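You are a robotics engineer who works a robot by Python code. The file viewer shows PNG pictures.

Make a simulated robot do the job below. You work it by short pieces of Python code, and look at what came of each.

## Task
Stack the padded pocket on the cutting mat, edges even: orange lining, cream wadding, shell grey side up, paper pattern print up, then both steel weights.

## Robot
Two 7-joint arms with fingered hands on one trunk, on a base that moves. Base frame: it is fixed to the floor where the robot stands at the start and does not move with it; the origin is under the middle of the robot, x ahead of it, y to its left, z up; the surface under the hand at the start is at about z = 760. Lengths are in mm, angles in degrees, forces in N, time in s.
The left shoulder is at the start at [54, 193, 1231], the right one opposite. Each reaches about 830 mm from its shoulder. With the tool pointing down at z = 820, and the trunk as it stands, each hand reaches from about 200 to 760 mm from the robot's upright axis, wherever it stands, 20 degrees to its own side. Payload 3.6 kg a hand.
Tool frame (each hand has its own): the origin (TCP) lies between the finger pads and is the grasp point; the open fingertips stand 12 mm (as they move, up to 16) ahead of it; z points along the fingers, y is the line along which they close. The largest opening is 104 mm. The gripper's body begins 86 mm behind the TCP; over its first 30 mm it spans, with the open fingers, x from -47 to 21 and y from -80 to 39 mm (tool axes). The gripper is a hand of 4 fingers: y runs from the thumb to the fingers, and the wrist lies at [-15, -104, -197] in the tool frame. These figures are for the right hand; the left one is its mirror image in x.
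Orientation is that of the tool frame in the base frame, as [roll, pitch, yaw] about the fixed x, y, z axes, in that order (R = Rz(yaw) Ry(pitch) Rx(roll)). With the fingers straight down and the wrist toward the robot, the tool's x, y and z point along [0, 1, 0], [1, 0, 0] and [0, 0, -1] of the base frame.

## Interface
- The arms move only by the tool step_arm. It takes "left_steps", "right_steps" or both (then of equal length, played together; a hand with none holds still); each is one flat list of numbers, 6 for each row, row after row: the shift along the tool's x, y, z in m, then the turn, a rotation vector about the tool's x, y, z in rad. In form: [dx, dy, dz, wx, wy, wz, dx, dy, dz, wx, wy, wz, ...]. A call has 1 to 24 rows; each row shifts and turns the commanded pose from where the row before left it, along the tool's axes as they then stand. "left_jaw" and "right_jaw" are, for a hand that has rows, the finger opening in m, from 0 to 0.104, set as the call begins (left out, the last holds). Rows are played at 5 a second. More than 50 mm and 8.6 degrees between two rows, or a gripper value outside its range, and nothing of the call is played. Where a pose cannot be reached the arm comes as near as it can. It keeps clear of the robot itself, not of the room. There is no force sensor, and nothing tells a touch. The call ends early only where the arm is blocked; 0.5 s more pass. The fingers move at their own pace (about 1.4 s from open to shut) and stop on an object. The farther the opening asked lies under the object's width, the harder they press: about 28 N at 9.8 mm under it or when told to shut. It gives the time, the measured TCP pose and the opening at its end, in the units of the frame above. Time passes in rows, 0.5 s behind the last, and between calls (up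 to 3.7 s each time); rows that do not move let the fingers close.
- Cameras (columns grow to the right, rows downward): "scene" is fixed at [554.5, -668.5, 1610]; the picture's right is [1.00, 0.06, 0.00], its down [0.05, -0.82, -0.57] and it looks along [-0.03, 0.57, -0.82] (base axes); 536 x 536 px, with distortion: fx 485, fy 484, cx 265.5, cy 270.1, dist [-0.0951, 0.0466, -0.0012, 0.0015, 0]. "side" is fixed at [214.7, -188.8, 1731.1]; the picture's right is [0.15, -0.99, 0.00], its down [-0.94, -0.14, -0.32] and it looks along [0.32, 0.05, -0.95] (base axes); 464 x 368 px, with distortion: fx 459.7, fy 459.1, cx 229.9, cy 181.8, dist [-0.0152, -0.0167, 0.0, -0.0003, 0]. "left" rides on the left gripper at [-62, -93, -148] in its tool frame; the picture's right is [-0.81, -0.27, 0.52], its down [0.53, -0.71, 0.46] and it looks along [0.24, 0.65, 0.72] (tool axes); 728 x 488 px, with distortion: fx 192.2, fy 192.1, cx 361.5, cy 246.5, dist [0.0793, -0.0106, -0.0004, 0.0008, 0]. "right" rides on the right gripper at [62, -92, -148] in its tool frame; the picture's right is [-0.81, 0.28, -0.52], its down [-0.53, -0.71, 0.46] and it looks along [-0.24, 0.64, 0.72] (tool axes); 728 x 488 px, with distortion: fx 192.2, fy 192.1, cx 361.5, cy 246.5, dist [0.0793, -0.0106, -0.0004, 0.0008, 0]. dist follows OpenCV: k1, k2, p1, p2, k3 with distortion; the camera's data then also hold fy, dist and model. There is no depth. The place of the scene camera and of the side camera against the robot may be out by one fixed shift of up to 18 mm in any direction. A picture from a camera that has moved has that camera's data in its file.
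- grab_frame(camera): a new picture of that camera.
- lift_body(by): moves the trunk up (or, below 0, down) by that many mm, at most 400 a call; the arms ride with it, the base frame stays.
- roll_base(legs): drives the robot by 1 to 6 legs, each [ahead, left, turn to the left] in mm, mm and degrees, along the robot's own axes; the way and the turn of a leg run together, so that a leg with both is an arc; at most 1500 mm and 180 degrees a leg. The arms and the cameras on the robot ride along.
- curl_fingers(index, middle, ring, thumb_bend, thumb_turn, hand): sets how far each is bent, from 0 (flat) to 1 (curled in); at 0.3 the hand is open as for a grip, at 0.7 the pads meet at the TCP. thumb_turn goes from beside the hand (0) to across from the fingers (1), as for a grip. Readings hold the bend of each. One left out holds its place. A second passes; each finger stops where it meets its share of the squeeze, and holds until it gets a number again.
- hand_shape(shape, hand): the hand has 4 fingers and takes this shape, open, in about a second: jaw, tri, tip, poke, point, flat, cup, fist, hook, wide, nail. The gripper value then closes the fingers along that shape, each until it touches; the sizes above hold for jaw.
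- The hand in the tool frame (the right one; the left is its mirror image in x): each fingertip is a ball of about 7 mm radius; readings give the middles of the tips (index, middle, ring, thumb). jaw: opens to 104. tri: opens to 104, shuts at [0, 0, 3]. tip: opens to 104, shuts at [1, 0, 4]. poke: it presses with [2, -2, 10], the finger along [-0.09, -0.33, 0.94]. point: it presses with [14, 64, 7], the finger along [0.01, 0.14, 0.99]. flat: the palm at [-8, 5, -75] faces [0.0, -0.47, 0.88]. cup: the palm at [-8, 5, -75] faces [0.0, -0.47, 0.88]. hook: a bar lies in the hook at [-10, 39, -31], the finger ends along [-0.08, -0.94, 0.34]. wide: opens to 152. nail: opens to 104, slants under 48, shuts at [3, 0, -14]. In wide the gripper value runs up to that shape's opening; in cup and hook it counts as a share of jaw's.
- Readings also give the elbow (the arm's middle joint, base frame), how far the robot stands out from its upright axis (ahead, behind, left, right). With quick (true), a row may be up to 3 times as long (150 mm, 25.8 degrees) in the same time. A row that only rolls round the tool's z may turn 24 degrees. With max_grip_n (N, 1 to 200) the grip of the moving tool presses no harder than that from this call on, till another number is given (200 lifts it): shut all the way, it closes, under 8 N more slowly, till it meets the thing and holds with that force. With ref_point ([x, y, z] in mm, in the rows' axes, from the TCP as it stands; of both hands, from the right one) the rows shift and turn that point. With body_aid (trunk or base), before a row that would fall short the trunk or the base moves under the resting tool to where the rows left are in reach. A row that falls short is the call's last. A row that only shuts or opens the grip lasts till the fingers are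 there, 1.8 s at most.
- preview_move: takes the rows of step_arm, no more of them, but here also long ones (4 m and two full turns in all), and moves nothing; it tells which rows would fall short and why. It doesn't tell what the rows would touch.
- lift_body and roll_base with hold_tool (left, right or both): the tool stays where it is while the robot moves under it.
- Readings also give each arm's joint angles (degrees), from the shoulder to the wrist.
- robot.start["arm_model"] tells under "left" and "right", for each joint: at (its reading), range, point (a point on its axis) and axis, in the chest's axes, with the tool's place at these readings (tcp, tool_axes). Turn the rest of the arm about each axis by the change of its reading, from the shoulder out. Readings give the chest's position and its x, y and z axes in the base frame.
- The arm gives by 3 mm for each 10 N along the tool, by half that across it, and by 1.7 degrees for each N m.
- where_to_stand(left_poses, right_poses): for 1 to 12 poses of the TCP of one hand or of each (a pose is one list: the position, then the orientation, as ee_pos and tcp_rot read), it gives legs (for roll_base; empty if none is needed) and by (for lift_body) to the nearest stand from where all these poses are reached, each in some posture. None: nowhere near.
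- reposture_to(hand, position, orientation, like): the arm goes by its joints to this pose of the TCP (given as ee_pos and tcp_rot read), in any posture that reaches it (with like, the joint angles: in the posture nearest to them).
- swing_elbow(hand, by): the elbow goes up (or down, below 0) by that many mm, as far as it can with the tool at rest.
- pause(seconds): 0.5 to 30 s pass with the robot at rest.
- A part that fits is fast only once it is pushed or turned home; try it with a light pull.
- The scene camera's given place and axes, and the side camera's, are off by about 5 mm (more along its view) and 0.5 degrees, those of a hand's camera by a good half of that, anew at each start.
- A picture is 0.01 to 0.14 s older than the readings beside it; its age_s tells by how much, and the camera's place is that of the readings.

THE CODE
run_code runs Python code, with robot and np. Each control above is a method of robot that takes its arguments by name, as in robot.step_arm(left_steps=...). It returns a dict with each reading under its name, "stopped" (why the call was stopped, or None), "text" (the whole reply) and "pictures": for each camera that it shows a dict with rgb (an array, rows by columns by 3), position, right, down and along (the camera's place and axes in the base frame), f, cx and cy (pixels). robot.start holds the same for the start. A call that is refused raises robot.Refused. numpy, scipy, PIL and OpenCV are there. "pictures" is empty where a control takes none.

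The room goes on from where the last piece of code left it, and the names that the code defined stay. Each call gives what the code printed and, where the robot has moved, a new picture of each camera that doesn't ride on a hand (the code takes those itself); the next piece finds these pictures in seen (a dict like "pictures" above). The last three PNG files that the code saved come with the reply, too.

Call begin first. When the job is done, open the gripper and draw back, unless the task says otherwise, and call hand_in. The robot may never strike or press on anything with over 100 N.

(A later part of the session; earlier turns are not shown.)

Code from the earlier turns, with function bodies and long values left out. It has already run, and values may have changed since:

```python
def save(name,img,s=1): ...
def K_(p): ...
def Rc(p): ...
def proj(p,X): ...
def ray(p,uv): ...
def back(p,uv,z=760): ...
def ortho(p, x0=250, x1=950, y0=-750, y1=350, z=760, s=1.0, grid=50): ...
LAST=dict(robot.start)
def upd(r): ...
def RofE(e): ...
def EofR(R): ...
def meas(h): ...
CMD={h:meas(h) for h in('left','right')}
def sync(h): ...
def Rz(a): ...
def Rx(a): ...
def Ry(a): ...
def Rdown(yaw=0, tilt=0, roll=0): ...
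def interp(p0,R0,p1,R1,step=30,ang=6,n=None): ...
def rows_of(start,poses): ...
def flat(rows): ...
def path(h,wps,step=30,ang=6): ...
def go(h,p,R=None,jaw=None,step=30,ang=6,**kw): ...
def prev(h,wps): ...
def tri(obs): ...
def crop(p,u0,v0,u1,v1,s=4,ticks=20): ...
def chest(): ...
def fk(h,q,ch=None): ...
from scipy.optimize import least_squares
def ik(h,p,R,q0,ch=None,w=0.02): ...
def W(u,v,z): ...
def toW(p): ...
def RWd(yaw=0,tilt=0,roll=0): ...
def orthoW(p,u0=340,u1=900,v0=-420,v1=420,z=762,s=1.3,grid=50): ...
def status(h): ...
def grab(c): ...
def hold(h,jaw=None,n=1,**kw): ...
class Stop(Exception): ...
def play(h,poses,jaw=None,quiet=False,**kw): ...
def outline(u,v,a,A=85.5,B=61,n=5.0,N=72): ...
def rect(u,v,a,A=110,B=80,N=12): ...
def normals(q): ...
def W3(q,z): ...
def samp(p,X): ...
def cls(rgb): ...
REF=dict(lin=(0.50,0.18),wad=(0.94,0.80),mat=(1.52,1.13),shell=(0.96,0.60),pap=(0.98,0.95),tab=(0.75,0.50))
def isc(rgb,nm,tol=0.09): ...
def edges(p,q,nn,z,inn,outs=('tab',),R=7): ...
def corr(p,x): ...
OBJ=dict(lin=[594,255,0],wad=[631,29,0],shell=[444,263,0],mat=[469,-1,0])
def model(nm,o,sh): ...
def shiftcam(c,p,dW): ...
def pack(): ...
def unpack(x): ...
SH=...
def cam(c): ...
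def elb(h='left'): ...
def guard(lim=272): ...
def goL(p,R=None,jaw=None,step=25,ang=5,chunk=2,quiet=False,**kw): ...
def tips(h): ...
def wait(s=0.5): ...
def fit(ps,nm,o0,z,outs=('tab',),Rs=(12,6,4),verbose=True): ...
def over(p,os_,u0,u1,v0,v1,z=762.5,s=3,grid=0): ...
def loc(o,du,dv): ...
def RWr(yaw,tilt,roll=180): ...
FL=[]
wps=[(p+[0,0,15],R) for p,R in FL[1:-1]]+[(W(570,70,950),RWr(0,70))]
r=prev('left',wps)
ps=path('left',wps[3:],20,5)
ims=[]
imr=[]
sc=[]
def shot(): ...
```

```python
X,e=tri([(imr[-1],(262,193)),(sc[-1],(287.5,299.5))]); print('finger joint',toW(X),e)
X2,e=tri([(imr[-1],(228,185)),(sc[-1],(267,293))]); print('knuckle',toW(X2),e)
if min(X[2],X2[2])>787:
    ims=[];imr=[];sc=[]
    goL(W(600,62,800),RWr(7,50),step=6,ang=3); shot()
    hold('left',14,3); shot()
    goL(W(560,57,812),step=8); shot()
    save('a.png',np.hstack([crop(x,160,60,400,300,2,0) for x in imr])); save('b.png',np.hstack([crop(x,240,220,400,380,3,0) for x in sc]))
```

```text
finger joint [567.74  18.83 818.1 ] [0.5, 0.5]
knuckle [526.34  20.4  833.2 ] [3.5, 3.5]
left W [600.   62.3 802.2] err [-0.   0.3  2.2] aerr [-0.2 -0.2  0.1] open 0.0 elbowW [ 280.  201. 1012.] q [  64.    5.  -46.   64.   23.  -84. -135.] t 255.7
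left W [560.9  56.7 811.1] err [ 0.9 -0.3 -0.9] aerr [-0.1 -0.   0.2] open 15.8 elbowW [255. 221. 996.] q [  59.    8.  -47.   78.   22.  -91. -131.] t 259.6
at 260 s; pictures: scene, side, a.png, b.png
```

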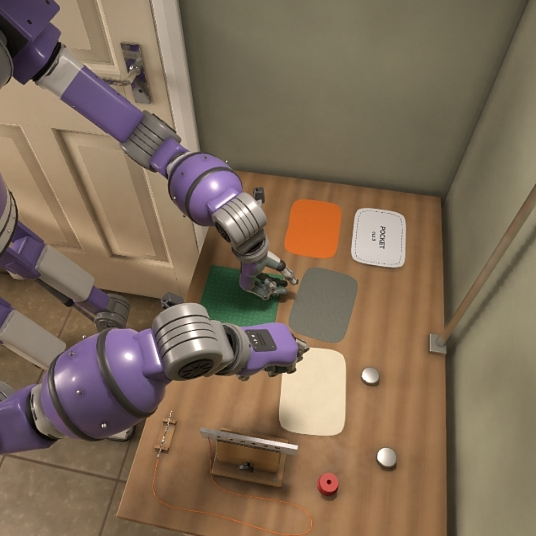

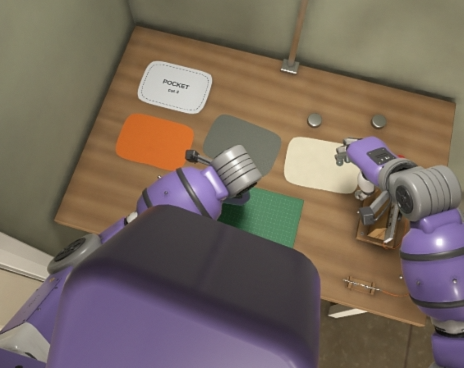

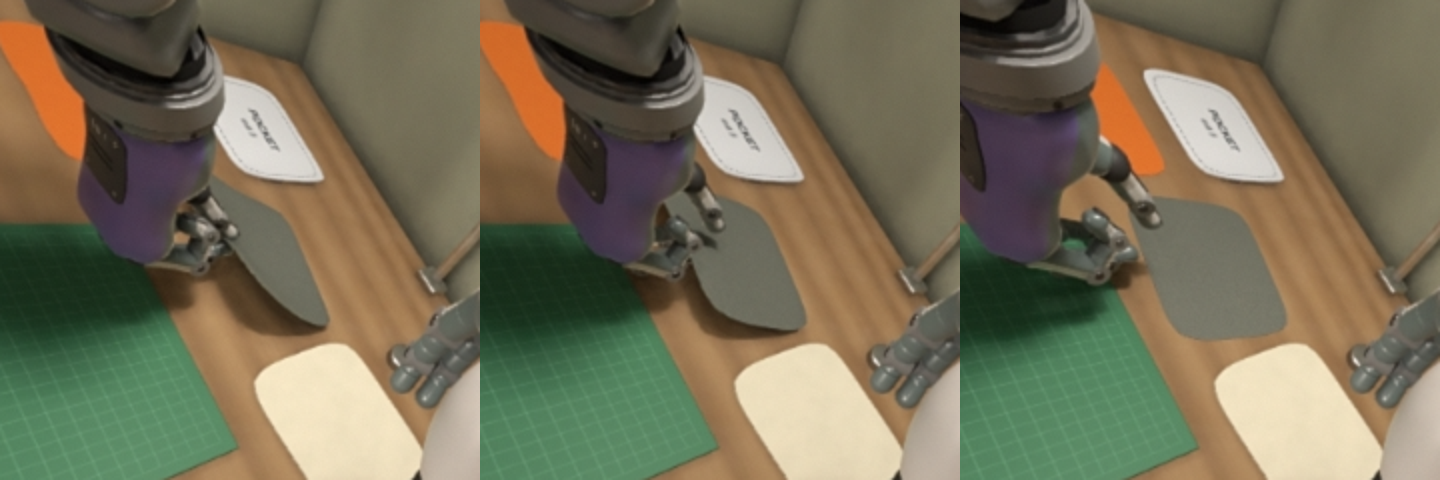

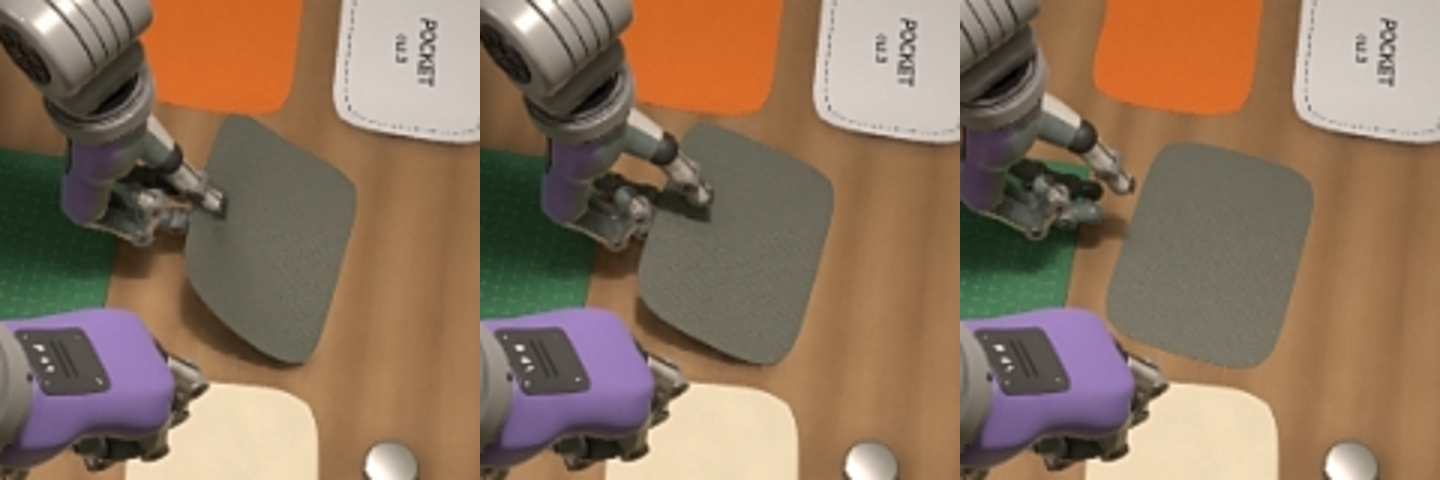

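```python
goL(W(560,60,860),step=20)
goL(W(570,70,950),RWr(0,70))
ps=path('left',wps[::-1][1:]+[(W(500,120,925),RWd(-5,16))],25,7)
for i in range(0,len(ps),3):
    guard(255); play('left',ps[i:i+3],quiet=True)
    if elb()[1]>300: print('elbow'); raise Stop('elbow')
status('left')
goL(W(610,254,830),RWd(15,0.5),jaw=42); wait()
a=cam('left'); b=cam('right'); s_=cam('scene')
print([np.round(cls(samp(p,W3(np.array([[640,50]]),762))[0][0]),2) for p in(a,b,s_)])
OBJ['lin']=fit([a,b,s_],'lin',OBJ['lin'],762.4)
save('a.png',orthoW(a))
```

```text
left W [559.4  62.1 861.3] err [-0.6  2.1  1.3] aerr [-0.1 -0.1  0.2] open 15.8 elbowW [ 278.  238. 1019.] q [  64.   12.  -51.   85.   29.  -97. -126.] t 261.0
left W [569.2  69.7 949.8] err [-0.8 -0.3 -0.2] aerr [-0.2 -0.2  0. ] open 15.8 elbowW [ 261.  272. 1012.] q [  61.   18.  -48.  106.   17.  -96. -130.] t 264.0
left W [499.4 121.1 925.6] err [-0.6  1.1  0.6] aerr [-0.1  0.  -0.1] open 15.8 elbowW [115. 223. 927.] q [ 28.   6. -13. 125.  -1. -77.  11.] t 278.0
left W [609.6 253.6 831.7] err [-0.4 -0.4  1.7] aerr [-0.   0.1 -0.2] open 42.2 elbowW [221. 259. 974.] q [ 49.  13.  -8.  80.   3. -71.  21.] t 281.5
[array([1.  , 0.88]), array([0.99, 0.86]), array([0.97, 0.84])]
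lin [592.2 255.    0. ] n 150 rms 0.77 max 2.5
at 282 s; pictures: scene, side, a.png
```

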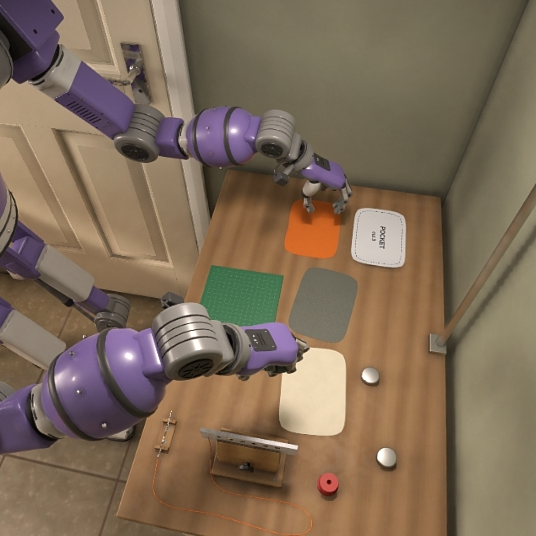

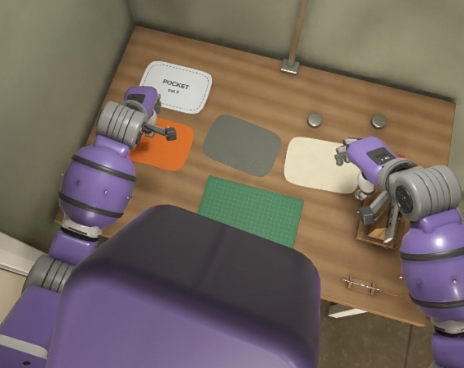

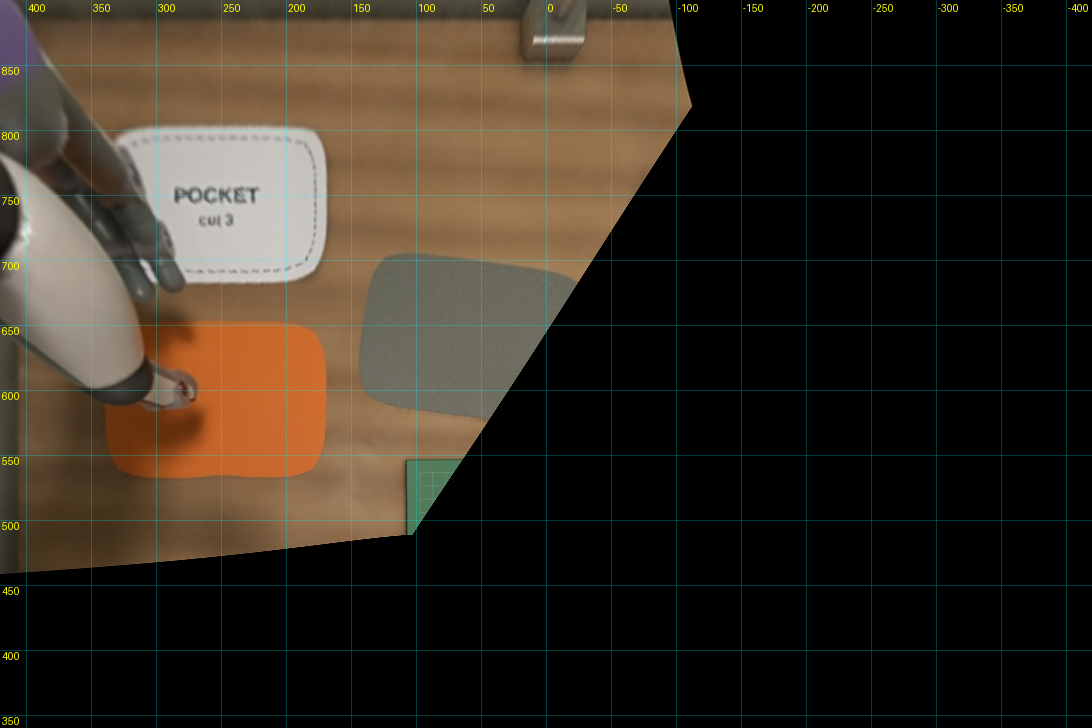

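```python
REF['grey']=(0.99,0.86)
def gg(h,p,R=None,**kw):
    if h=='left': return goL(p,R,**kw)
    kw.pop('chunk',None); return go(h,p,R,**kw)
def touch(h,u,v,R,zc=773.1,depth=2.2):
    # come down, learn the offset between aim and reading, then press by depth
    gg(h,W(u,v,zc+16),R,step=15,quiet=True); es=[]
    for dz in(11,7,4):
        go(h,W(u,v,zc+dz),quiet=True); es.append(meas(h)[0][2]-(zc+dz))
    z=zc-depth-np.mean(es)
    go(h,W(u,v,z),step=4); print(' offsets',np.round(es,1),'tips z',tips(h)[[0,1,3],2])
    return z
z=touch('left',610.2,255,RWd(15,0.5))
goL(W(540,235,z),step=10,chunk=4)
print(fit([cam('left')],'lin',[522,235,0],762.4))
goL(W(440,215,z),step=10,chunk=5)
o=fit([cam('left')],'lin',[422,215,0],762.4)
```

```text
left W [611.7 254.4 772.8] err [ 1.5 -0.6  1.9] aerr [ 0.1  0.  -0.2] open 42.0 elbowW [214. 253. 972.] q [ 48.  12.  -9.  70.   2. -60.  22.] t 285.5
 offsets [ 0.6 -0.3 -0.3] tips z [768.43 769.56 769.95]
left W [541.3 235.1 771.7] err [1.3 0.1 0.8] aerr [ 0.1  0.1 -0.1] open 42.2 elbowW [148. 257. 939.] q [ 35.  12.  -8.  90.  -1. -67.  24.] t 288.1
lin [522.1 234.8  -1.5] n 52 rms 0.7 max 2.3
[522.08 234.84  -1.5 ]
left W [441.2 216.  772.1] err [1.2 1.  1.2] aerr [ 0.2  0.1 -0.1] open 42.7 elbowW [ 55. 259. 926.] q [ 17.  13.  -8. 112.  -5. -71.  28.] t 291.7
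lin [423.3 216.6  -1.4] n 55 rms 0.63 max 2.1
at 292 s; pictures: scene, side
```

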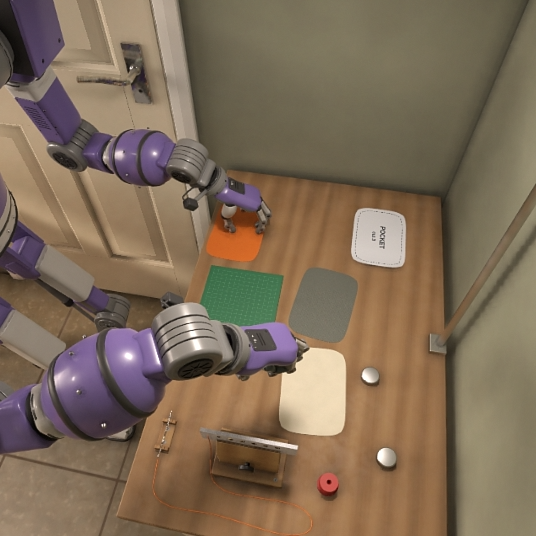

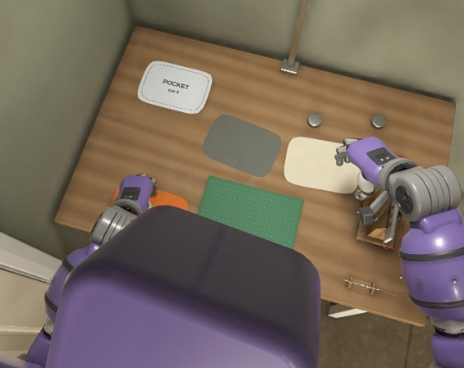

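```python
def finish_slide(o,yaw,z,goal=(386,215,0),h='left'):
    p=toW(CMD[h][0]); da=goal[2]-o[2]
    q=np.array(goal[:2])+Rz(da)[:2,:2]@(p[:2]-o[:2])
    gg(h,W(*q,z),Rz(da)@CMD[h][1],step=8,chunk=6)
    go(h,W(*q,810),step=10,quiet=True); wait()
finish_slide(o,15,z)
a=cam('left'); o=fit([a,cam('scene')],'lin',[386,215,0],762.4)
def to_edge(v,tilt=70):
    goL(W(330,v,830),RWd(0,25),jaw=30,quiet=True)
    goL(W(295,v,800),RWd(0,tilt),quiet=True)
    goL(W(295,v,764),quiet=True)
    goL(W(315,v,764),step=10); wait()
to_edge(215)
go('right',W(470,-60,880),RWd(60))
a2=cam('left'); b=cam('right')
save('a.png',np.hstack([over(a,[o],300,470,110,320,s=2.5)[:420],crop(a2,320,200,480,340,3,0)]))
```

```text
left W [403.4 215.2 772.1] err [0.6 1.4 1.2] aerr [-0.1 -0.2 -0.4] open 43.5 elbowW [ 16. 257. 928.] q [ 10.  13.  -8. 118.  -7. -71.  30.] t 293.2
lin [385.9 215.5  -2.1] n 71 rms 0.67 max 2.1
left W [315.3 216.4 764.4] err [0.3 1.4 0.4] aerr [-0.1  0.  -0.1] open 29.6 elbowW [-95. 236. 954.] q [-11.   8.  -3.  78.   9.  62.  -2.] t 304.3
right W [470.7 -63.2 877.6] err [ 0.7 -3.2 -2.4] aerr [-0.2 -0.3 -0.1] open 54.9 elbowW [ 218. -349. 1014.] q [ 54.  33. -42. 106.  56. -70. -15.] t 306.3
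at 306 s; pictures: scene, side, a.png
```

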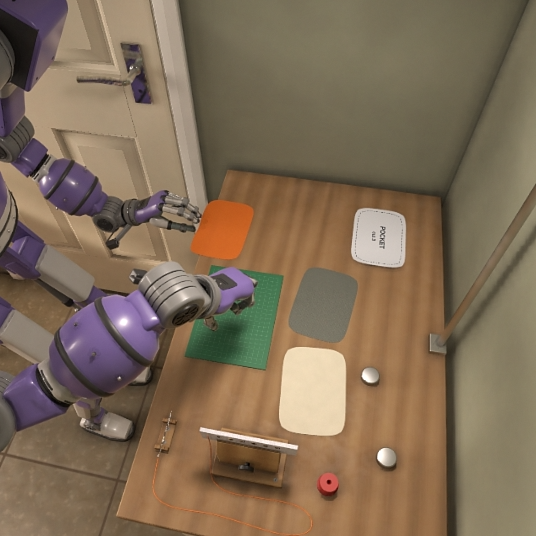

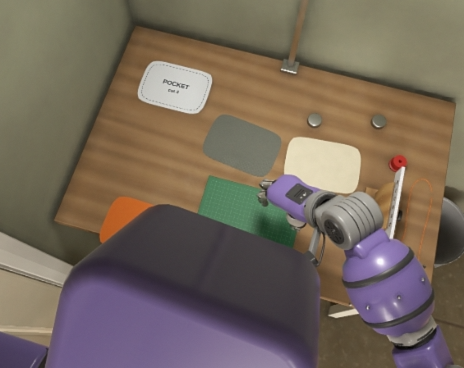

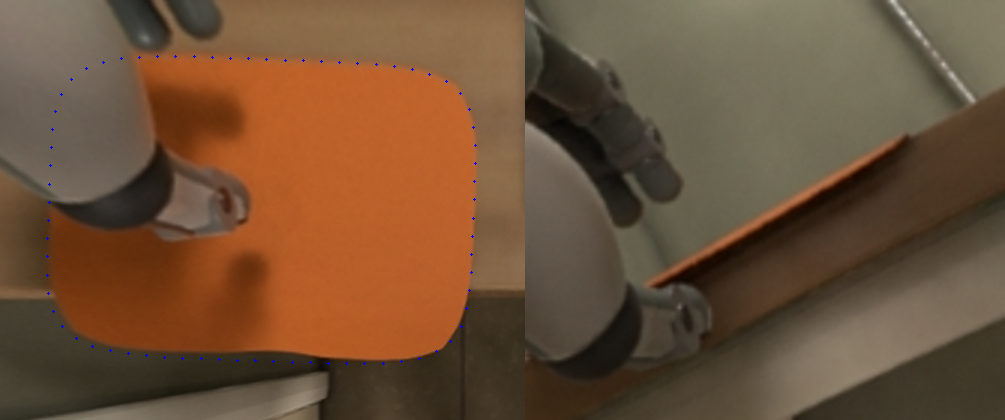

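```python
ims=[];imr=[];sc=[]
go('left',W(336,214,764),step=7); print(tips('left')[[0,1,3]])
hold('left',8,3,max_grip_n=5); shot()
hold('left',0,3); status('left'); print(tips('left')[[0,1,3]],LAST['left_fingertips']); shot()
go('left',W(336,214,775),step=5,quiet=True)
go('left',W(350,214,810),RWd(0,62),step=8,quiet=True)
go('left',W(380,214,865),step=10); wait(); shot()
save('a.png',np.hstack([crop(x,290,170,520,400,2,0) for x in ims])); save('b.png',np.hstack([crop(x,100,0,330,240,2,0) for x in imr]))
```

```text
left W [336.8 214.  763.7] err [ 0.8  0.  -0.3] aerr [-0.1  0.  -0.2] open 29.6 elbowW [-74. 253. 956.] q [-8. 12. -9. 78. 17. 61. -7.] t 307.5
[[348.11 204.94 783.11]
 [348.07 221.34 782.8 ]
 [332.54 214.12 742.27]]
left W [336.8 213.8 763.8] err [ 0.8 -0.2 -0.2] aerr [-0.1  0.  -0.2] open 0.1 elbowW [-73. 254. 952.] q [-8. 12. -9. 78. 17. 61. -7.] t 310.4
[[340.88 204.72 763.26]
 [344.23 223.51 765.54]
 [338.1  214.21 755.22]] [[-9.1, 0.9, 4.1], [9.7, 4.2, 6.4], [25.1, -7.9, -58.3], [0.4, -7.6, 4.2]]
left W [379.8 215.1 865.2] err [-0.2  1.1  0.2] aerr [-0.  -0.3 -0.2] open 0.1 elbowW [-111.  256.  973.] q [-16.  12.  -2. 112.  22.  26. -13.] t 314.9
at 316 s; pictures: scene, side, a.png, b.png
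```

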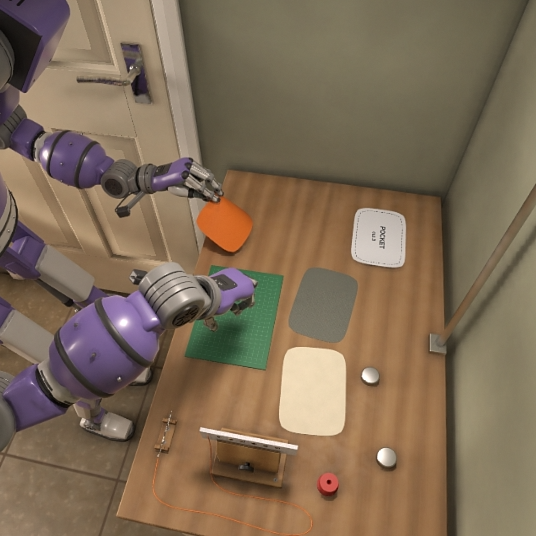

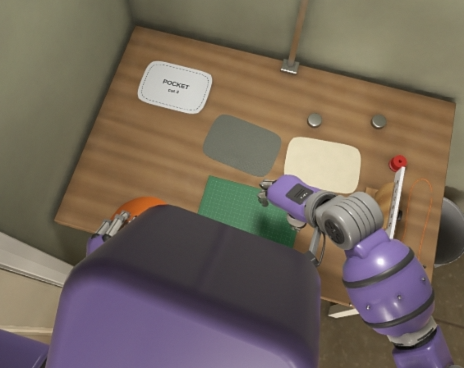

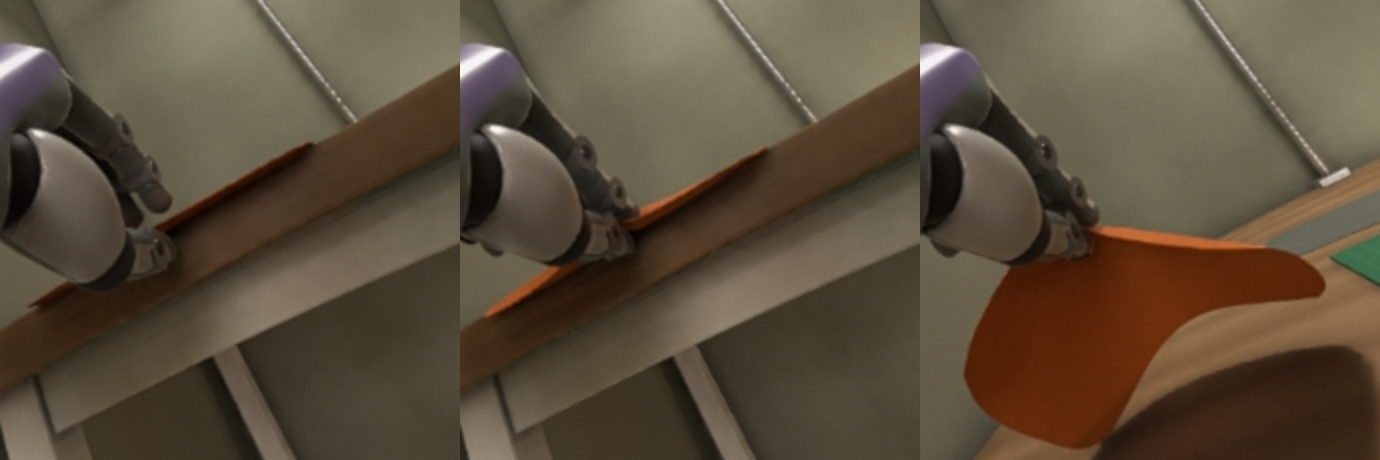

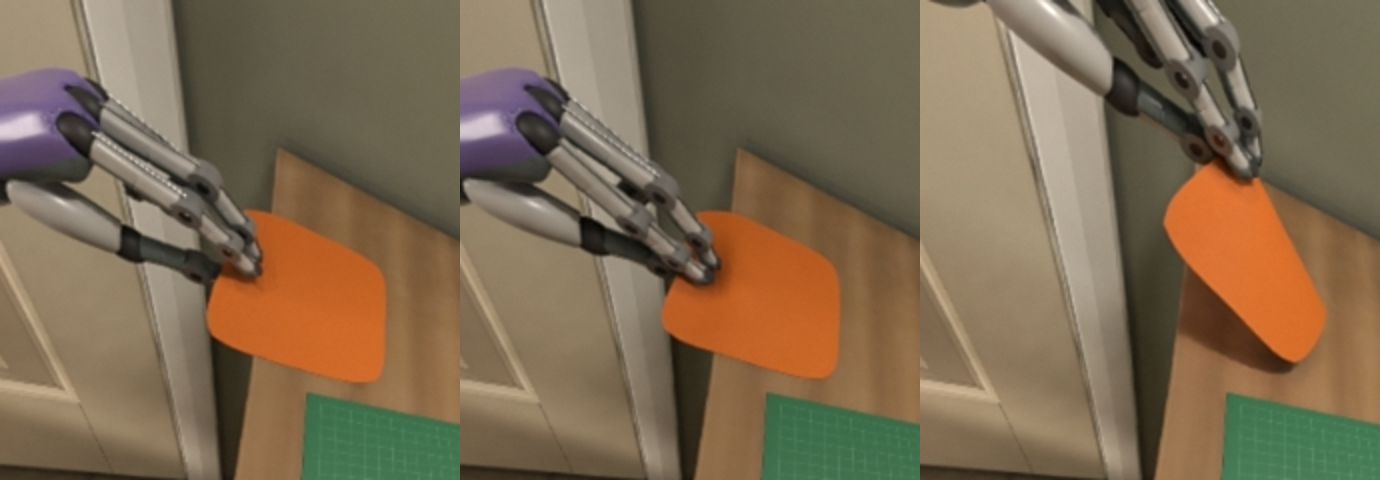

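```python
go('right',W(520,-200,960),RWd(40))
for t in(62,55,45):
    print(t); r=prev('left',[(W(440,100,865),RWd(0,t)),(W(440,0,865),RWd(0,t)),(W(418,0,780),RWd(0,t)),(W(380,0,785),RWd(0,t))])
    print(ik('left',W(418,0,780),RWd(0,t),[0,0,-20,100,0,0,0]))
```

```text
right W [ 520.  -202.4  956.5] err [ 0.  -2.4 -3.5] aerr [0.2 0.1 0.1] open 54.9 elbowW [ 205. -411. 1066.] q [ 57.  46. -29. 104.  64. -74.  -7.] t 317.5
62
every row is in reach
left fingertips at the last pose, as now bent (base frame): [[380.0, -175.0, 784.0], [385.0, -157.0, 786.0], [321.0, -133.0, 811.0], [377.0, -164.0, 776.0]]
(array([  0.2, -18.3, -10.1,  76.9,  -0.6,  42. , -20.4]), np.float64(0.0), np.float64(0.0), array([-17., -27., 948.]))
55
every row is in reach
left fingertips at the last pose, as now bent (base frame): [[379.0, -175.0, 784.0], [385.0, -157.0, 785.0], [325.0, -134.0, 818.0], [375.0, -164.0, 776.0]]
(array([ -3.2, -21. ,  -9.1,  84.8,  -2.3,  30.3, -20.8]), np.float64(0.0), np.float64(0.0), array([-33., -39., 958.]))
45
every row is in reach
left fingertips at the last pose, as now bent (base frame): [[379.0, -175.0, 783.0], [385.0, -157.0, 784.0], [331.0, -134.0, 827.0], [374.0, -164.0, 777.0]]
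(array([ -5.3, -21. , -12.2,  94. ,  19.3,  14.7, -42.5]), np.float64(0.0), np.float64(0.0), array([-44., -39., 963.]))
at 318 s; pictures: scene, side
```

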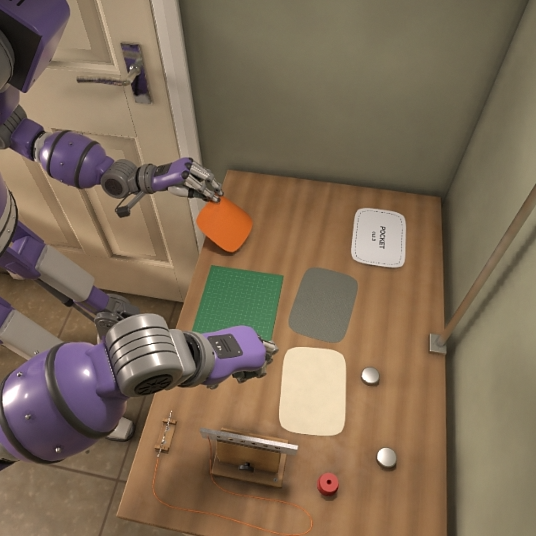

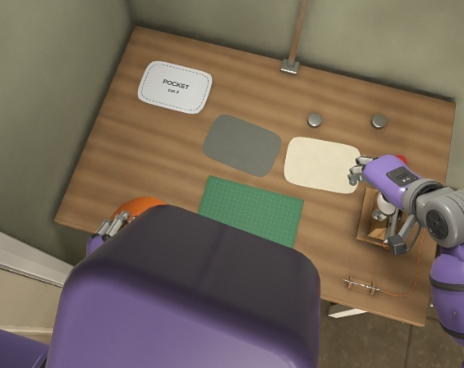

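```python
goL(W(440,110,875),RWd(0,58),step=20)
goL(W(445,0,875),RWd(0,58),step=20)
ims=[];imr=[];sc=[]
goL(W(440,0,840),step=8); shot()
goL(W(428,0,810),step=6); shot()
goL(W(418,0,790),step=5); wait(); shot()
save('a.png',np.hstack([crop(x,130,130,360,360,2,0) for x in imr])); save('b.png',np.hstack([crop(x,160,230,320,390,3,0) for x in sc]))
save('c.png',np.hstack([orthoW(x,360,570,-130,130,z=764,s=2.5) for x in (imr[-1],sc[-1])]))
```

```text
left W [440.2 110.2 877. ] err [0.2 0.2 2. ] aerr [-0.  -0.1 -0.2] open 0.1 elbowW [-46. 240. 938.] q [ -1.  11. -22. 112.  71.  25. -71.] t 322.2
left W [443.3   0.8 874.2] err [-1.7  0.8 -0.8] aerr [-0.  -0.3 -0. ] open 0.1 elbowW [ 14. 213. 924.] q [ 10.   7. -43. 103.  80.  44. -84.] t 325.1
left W [439.2  -0.5 839.8] err [-0.8 -0.5 -0.2] aerr [-0.1 -0.1 -0.2] open 0.1 elbowW [ 23. 220. 923.] q [ 12.   9. -46.  95.  75.  48. -75.] t 327.9
left W [428.    2.3 809.5] err [ 0.   2.3 -0.5] aerr [-0.1 -0.2 -0.2] open 0.1 elbowW [ 26. 221. 920.] q [ 13.   9. -48.  89.  71.  51. -68.] t 330.7
left W [416.4   1.1 789.5] err [-1.6  1.1 -0.5] aerr [-0.1 -0.1 -0.1] open 0.1 elbowW [ 22. 217. 924.] q [ 13.   9. -49.  84.  68.  54. -63.] t 333.0
at 334 s; pictures: scene, side, a.png, b.png, c.png
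```

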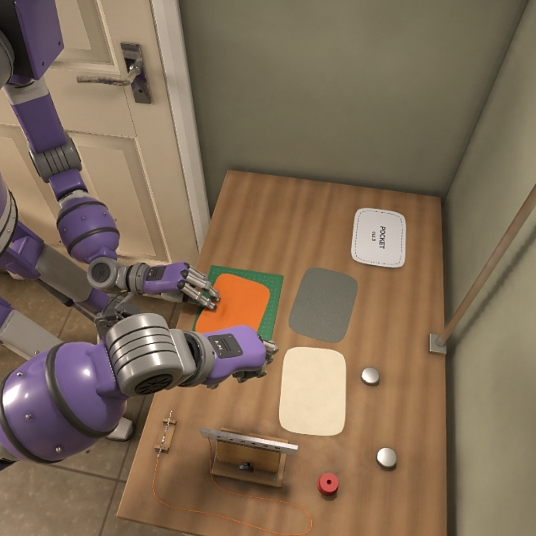

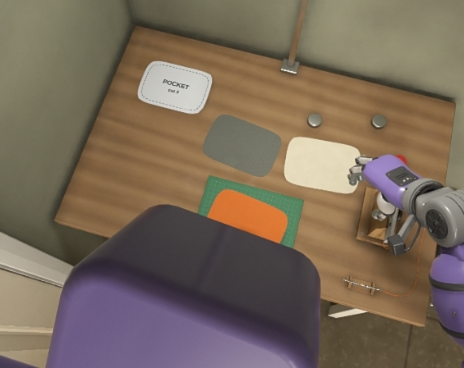

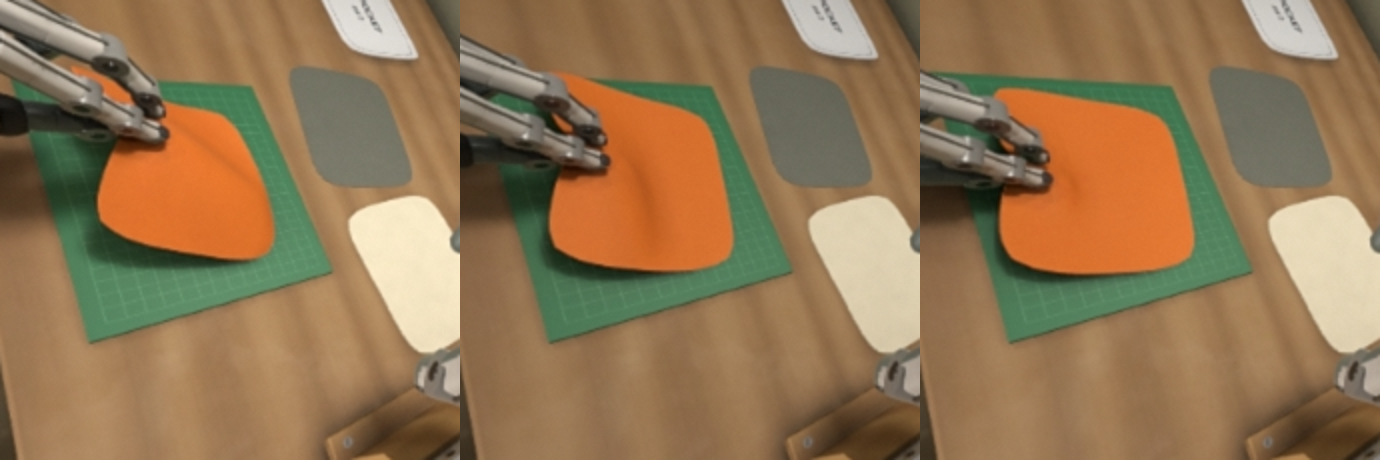

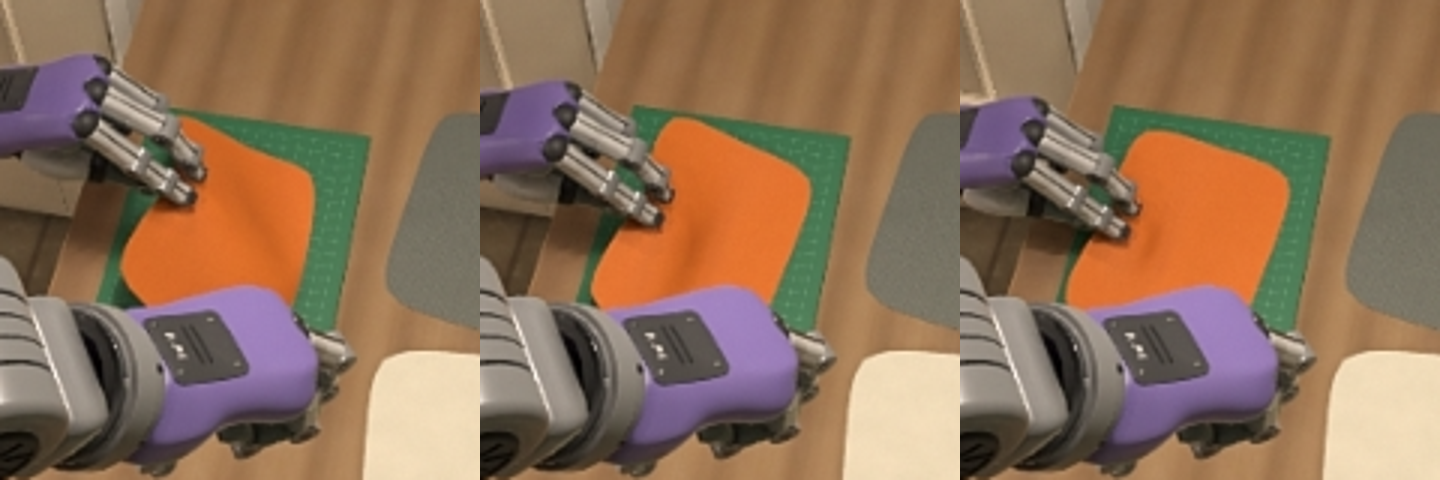

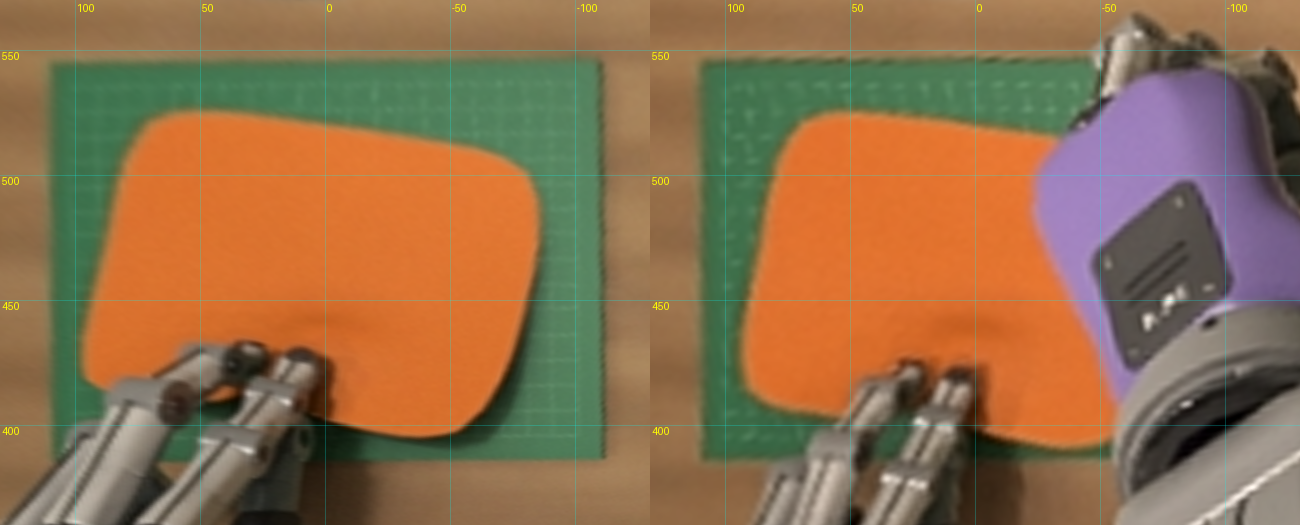

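```python
def fit(ps,nm,o0,z,outs=('tab',),Rs=(12,6,4),verbose=True,umin=-1e3,ret=False):
    o=np.array(o0,float); mn='mat' if nm=='mat' else 'lin'
    q0,_=model(mn,[0,0,0],SH); keep=q0[:,0]>umin
    for R_ in Rs:
        q,nn=model(mn,o,SH); X=[];I=[]
        for p in ps:
            idx,uv=edges(p,q,nn,z,nm,outs,R_)
            if len(idx):
                k=keep[idx]
                if k.any(): X.append(toW(back(p,uv[k],z))[:,:2]); I.append(idx[k])
        X=np.vstack(X); I=np.concatenate(I)
        def f(x):
            q,nn=model(mn,x,SH); return ((X-q[I])*nn[I]).sum(1)
        s=least_squares(f,o,loss='soft_l1'); o=s.x
    e=f(o)
    if verbose: print(nm,o.round(1),'n',len(e),'rms',np.sqrt(np.mean(e**2)).round(2),'max',np.abs(e).max().round(1))
    return o
def shift_held(o,goal,h='left',step=3,ang=1.5):
    p=toW(CMD[h][0]); da=goal[2]-o[2]
    q=np.array(goal[:2])+Rz(da)[:2,:2]@(p[:2]-o[:2])
    go(h,W(*q,p[2]),Rz(da)@CMD[h][1],step=step,ang=ang); wait()
G=np.array([464,-1.3,0.3])
b=cam('right'); sd=cam('side')
fit([b],'mat',OBJ['mat'],763.7); fit([sd],'mat',OBJ['mat'],763.7)
o=fit([b],'lin',[460,3,-7],764.4,('mat',),umin=0); fit([sd],'lin',o,764.4,('mat',),umin=0)
shift_held(o,G)
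b=cam('right'); sd=cam('side')
o=fit([b],'lin',G,764.4,('mat',),umin=0); fit([sd],'lin',o,764.4,('mat',),umin=0)
save('c.png',np.hstack([over(x,[G],360,570,-130,130,z=764,s=2.5) for x in (b,sd)]))
```

```text
mat [465.6  -1.4   0.3] n 30 rms 0.22 max 0.4
mat [442.7  -1.5   0.4] n 6 rms 0.18 max 0.3
lin [459.5   2.3  -7.8] n 22 rms 0.21 max 0.6
Traceback (most recent call last):
  File "code46", line 26, in <module>
    o=fit([b],'lin',[460,3,-7],764.4,('mat',),umin=0); fit([sd],'lin',o,764.4,('mat',),umin=0)
                                                       ~~~^^^^^^^^^^^^^^^^^^^^^^^^^^^^^^^^^^^^
  File "code46", line 12, in fit
    X=np.vstack(X); I=np.concatenate(I)
ValueError: need at least one array to concatenate
at 334 s; pictures: none, as the robot has not moved
```

```python
print([np.round(cls(samp(sd,W3(np.array([x]),764))[0][0]),2) for x in([538,0],[500,0],[560,-20],[500,-98])])
shift_held(o,G)
b=cam('right'); sd=cam('side')
o=fit([b],'lin',G,764.4,('mat',),umin=0)
save('c.png',np.hstack([over(x,[G],360,570,-130,130,z=764,s=2.5) for x in (b,sd)]))
```

```text
[array([1.51, 1.12]), array([0.54, 0.25]), array([0.79, 0.54]), array([1.54, 1.14])]
left W [422.6  -9.2 789.6] err [-0.6  0.3 -0.4] aerr [-0.2 -0.3 -0.3] open 0.1 elbowW [ 30. 182. 921.] q [ 14.   2. -49.  78.  69.  61. -66.] t 335.2
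lin [464.2  -2.3  -0.5] n 21 rms 0.13 max 0.3
at 337 s; pictures: scene, side, c.png
```

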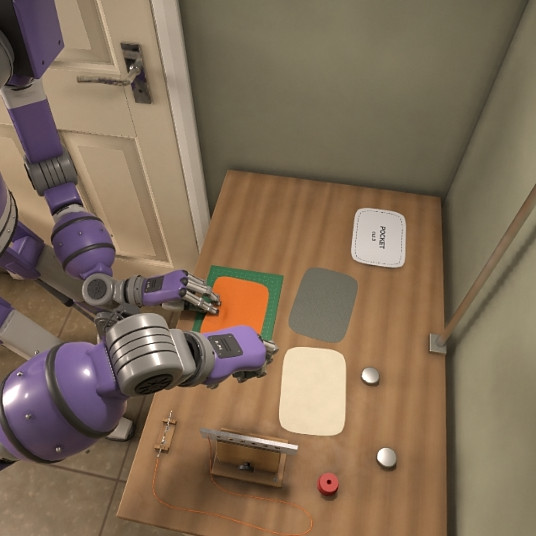

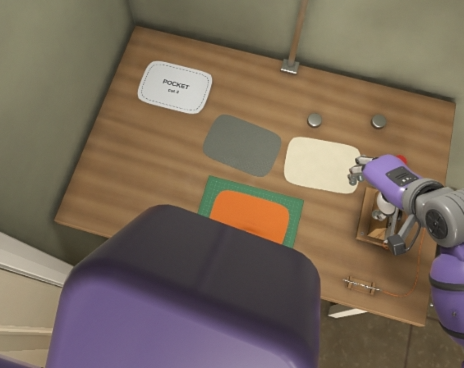

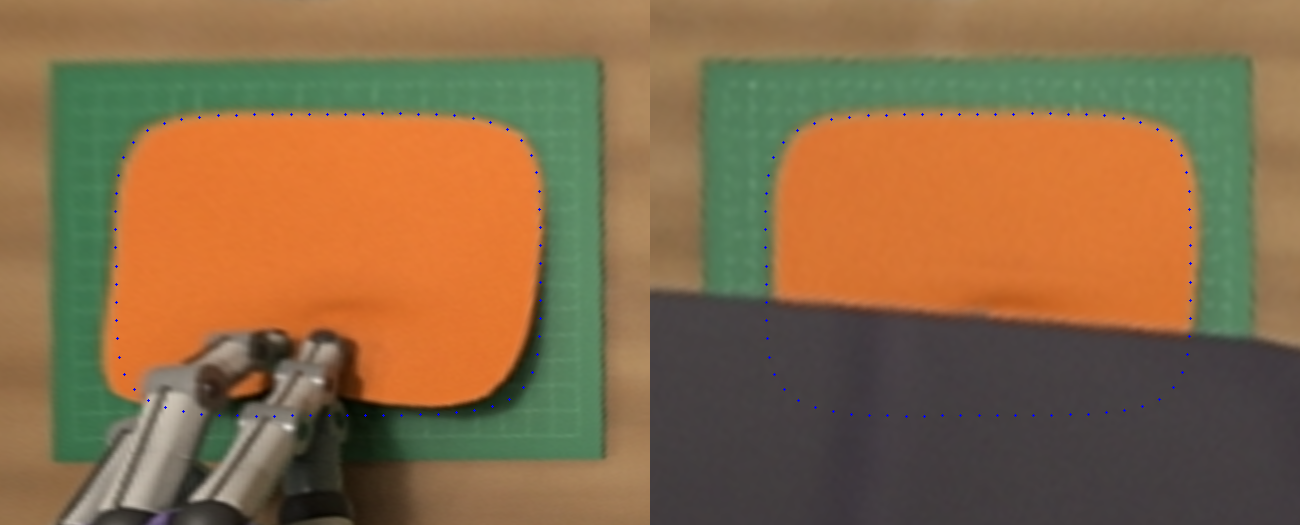

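```python
hold('left',12,3); status('left'); b1=cam('right'); o1=fit([b1],'lin',G,764.4,('mat',),umin=0)
p=toW(CMD['left'][0]); R_=CMD['left'][1]
go('left',W(p[0]-30,p[1]-3,p[2]),step=5); wait()
b2=cam('right'); o2=fit([b2],'lin',G,764.4,('mat',))
go('left',W(p[0]-30,p[1]+10,p[2]+50),step=15)
goL(W(440,170,880),RWd(0,30)); wait()
b3=cam('right'); a=cam('left'); o3=fit([b3],'lin',G,764.4,('mat',)); fit([a],'lin',G,764.4,('mat',))
save('c.png',np.vstack([np.hstack([over(x,[G],360,570,-130,130,z=764,s=2.5) for x in (b1,b2)]),np.hstack([over(x,[o3],360,570,-130,130,z=764,s=2.5) for x in (b3,a)])]))
```

```text
left W [422.5  -9.  789.7] err [-0.7  0.5 -0.3] aerr [-0.2 -0.3 -0.3] open 12.6 elbowW [ 31. 182. 922.] q [ 14.   2. -49.  78.  69.  61. -66.] t 338.1
lin [465.5  -2.6   0.2] n 20 rms 0.12 max 0.2
left W [392.8 -11.5 790.2] err [-0.4  1.   0.2] aerr [-0.2 -0.3 -0.3] open 12.6 elbowW [ 19. 192. 921.] q [ 13.   4. -54.  81.  71.  66. -68.] t 339.9
lin [465.2  -2.8   0.1] n 42 rms 0.51 max 1.5
left W [393.9   2.2 839.5] err [ 0.7  1.7 -0.5] aerr [-0.2 -0.  -0. ] open 12.6 elbowW [  3. 211. 923.] q [  9.   7. -52.  96.  75.  62. -78.] t 341.6
left W [439.4 170.  878.4] err [-0.6  0.  -1.6] aerr [0.2 0.  0.1] open 12.5 elbowW [  1. 327. 953.] q [   6.   27.  -18.  130.  160.   48. -137.] t 346.4
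lin [465.2  -2.9   0.3] n 50 rms 0.6 max 1.9
lin [466.5  -3.6   1.9] n 42 rms 0.82 max 2.8
at 347 s; pictures: scene, side, c.png
```

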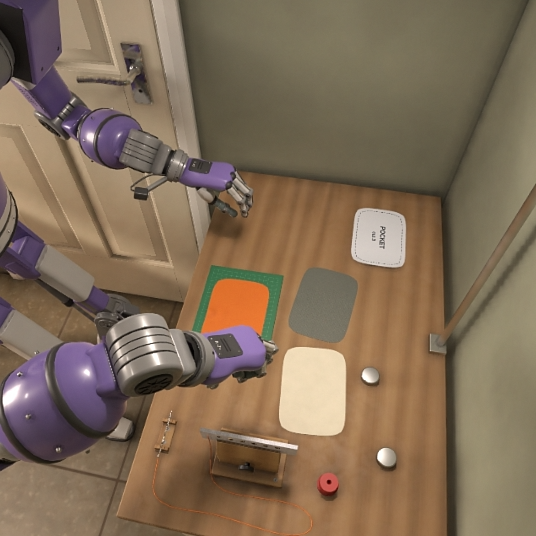

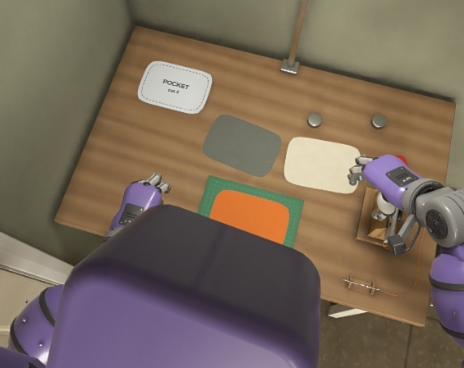

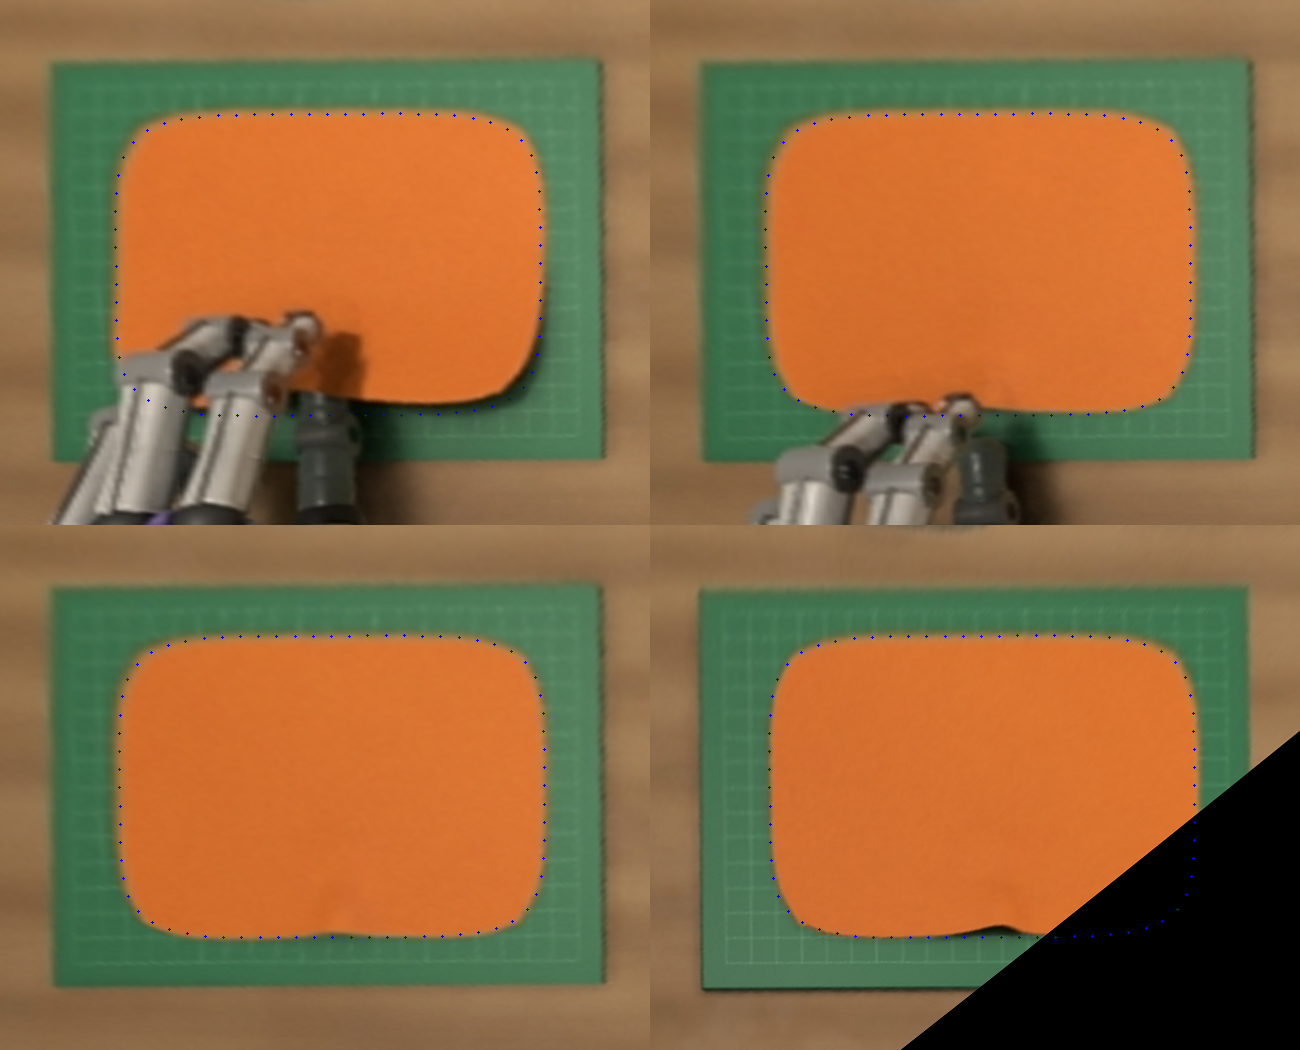

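```python
G=np.array(o3); LIN=G.copy()
ps=path('left',[(W(420,130,870),RWd(0,52))],12,4)
for i in range(0,len(ps),2):
    e0=elb()[1]; play('left',ps[i:i+2])
    if elb()[1]>e0+3: raise Stop('elbow goes out')
guard(240); status('left')
```

```text
left W [431.4 156.8 876.3] err [-1.9  0.2 -0.4] aerr [ 0.  -0.2  0.2] open 12.5 elbowW [-30. 298. 947.] q [  -0.   21.  -18.  128.  145.   36. -132.] t 347.7
left W [425.9 144.2 870.6] err [-0.8  0.8 -2.7] aerr [ 0.1 -0.  -0. ] open 12.5 elbowW [-63. 244. 946.] q [  -6.   11.  -14.  124.  129.   22. -125.] t 348.5
left W [420.7 129.3 868.9] err [ 0.7 -0.7 -1.1] aerr [-0.2 -0.2 -0.2] open 12.5 elbowW [-62. 263. 949.] q [ -5.  14. -20. 118.  89.  24. -85.] t 349.8
Traceback (most recent call last):
  File "code49", line 6, in <module>
    if elb()[1]>e0+3: raise Stop('elbow goes out')
                      ^^^^^^^^^^^^^^^^^^^^^^^^^^^^
Stop: elbow goes out
at 350 s; pictures: scene, side
```

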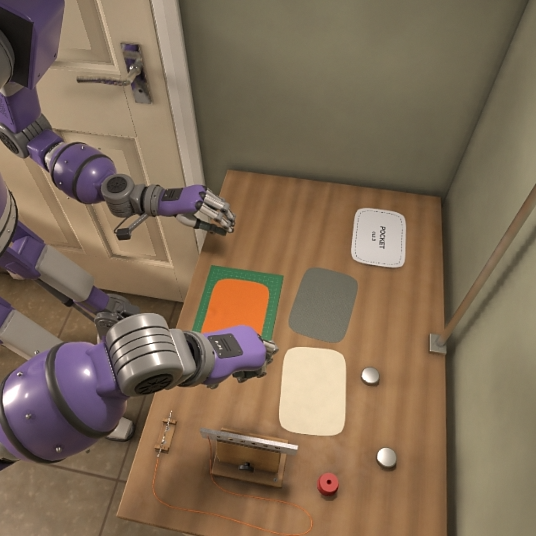

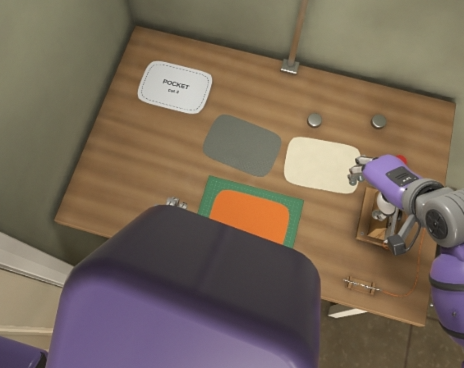

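```python
def repo(h,p,R,like,zmin=800,vmax=290,dry=False):
    qa=np.array(LAST[h+'_joint angles']); qb,e,ae,el=ik(h,p,R,like)
    zs=[];vs=[];tv=[]
    for s in np.linspace(0,1,21):
        a,S,pts=fk(h,qa+(qb-qa)*s); zs.append(a[2]); vs.append(toW(pts[3])[1]); tv.append(toW(a)[1])
    print('to',qb,'err',e,ae,'min z',round(min(zs)),'elbow v',round(min(vs)),round(max(vs)),'tool v',round(min(tv)),round(max(tv)))
    if dry: return qb
    if e>1 or min(zs)<zmin or (h=='left' and max(vs)>vmax): raise Stop('path not clear')
    r=upd(robot.reposture_to(hand=h,position=list(map(float,p)),orientation=list(map(float,EofR(R))),like=list(map(float,qb))))
    if r['stopped']: print(r['text']); sync(h); raise Stop(r['stopped'])
    CMD[h]=(np.array(p,float),R); status(h)
repo('left',W(480,130,890),RWd(0,15),[25,3,-10,122,0,-70,10])
goL(W(470,70,830),RWd(0,30)); wait()
a=cam('left')
save('a.png',a['rgb'],1.6)
```

```text
to [ 21.    2.3 -11.4 124.4  -8.1 -72.   11.2] err 0.0 0.0 min z 869 elbow v 201 262 tool v 16 131
left W [480.2 131.2 890.3] err [0.2 1.2 0.3] aerr [-0.1 -0.1  0. ] open 12.5 elbowW [ 83. 226. 923.] q [ 22.   8. -15. 124.  -7. -73.  17.] t 352.3
left W [470.5  70.2 830.4] err [0.5 0.2 0.4] aerr [0.2 0.1 0.2] open 12.5 elbowW [ 39. 240. 921.] q [ 15.  11. -31. 113. -38. -47.  48.] t 354.1
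at 355 s; pictures: scene, side, a.png
```

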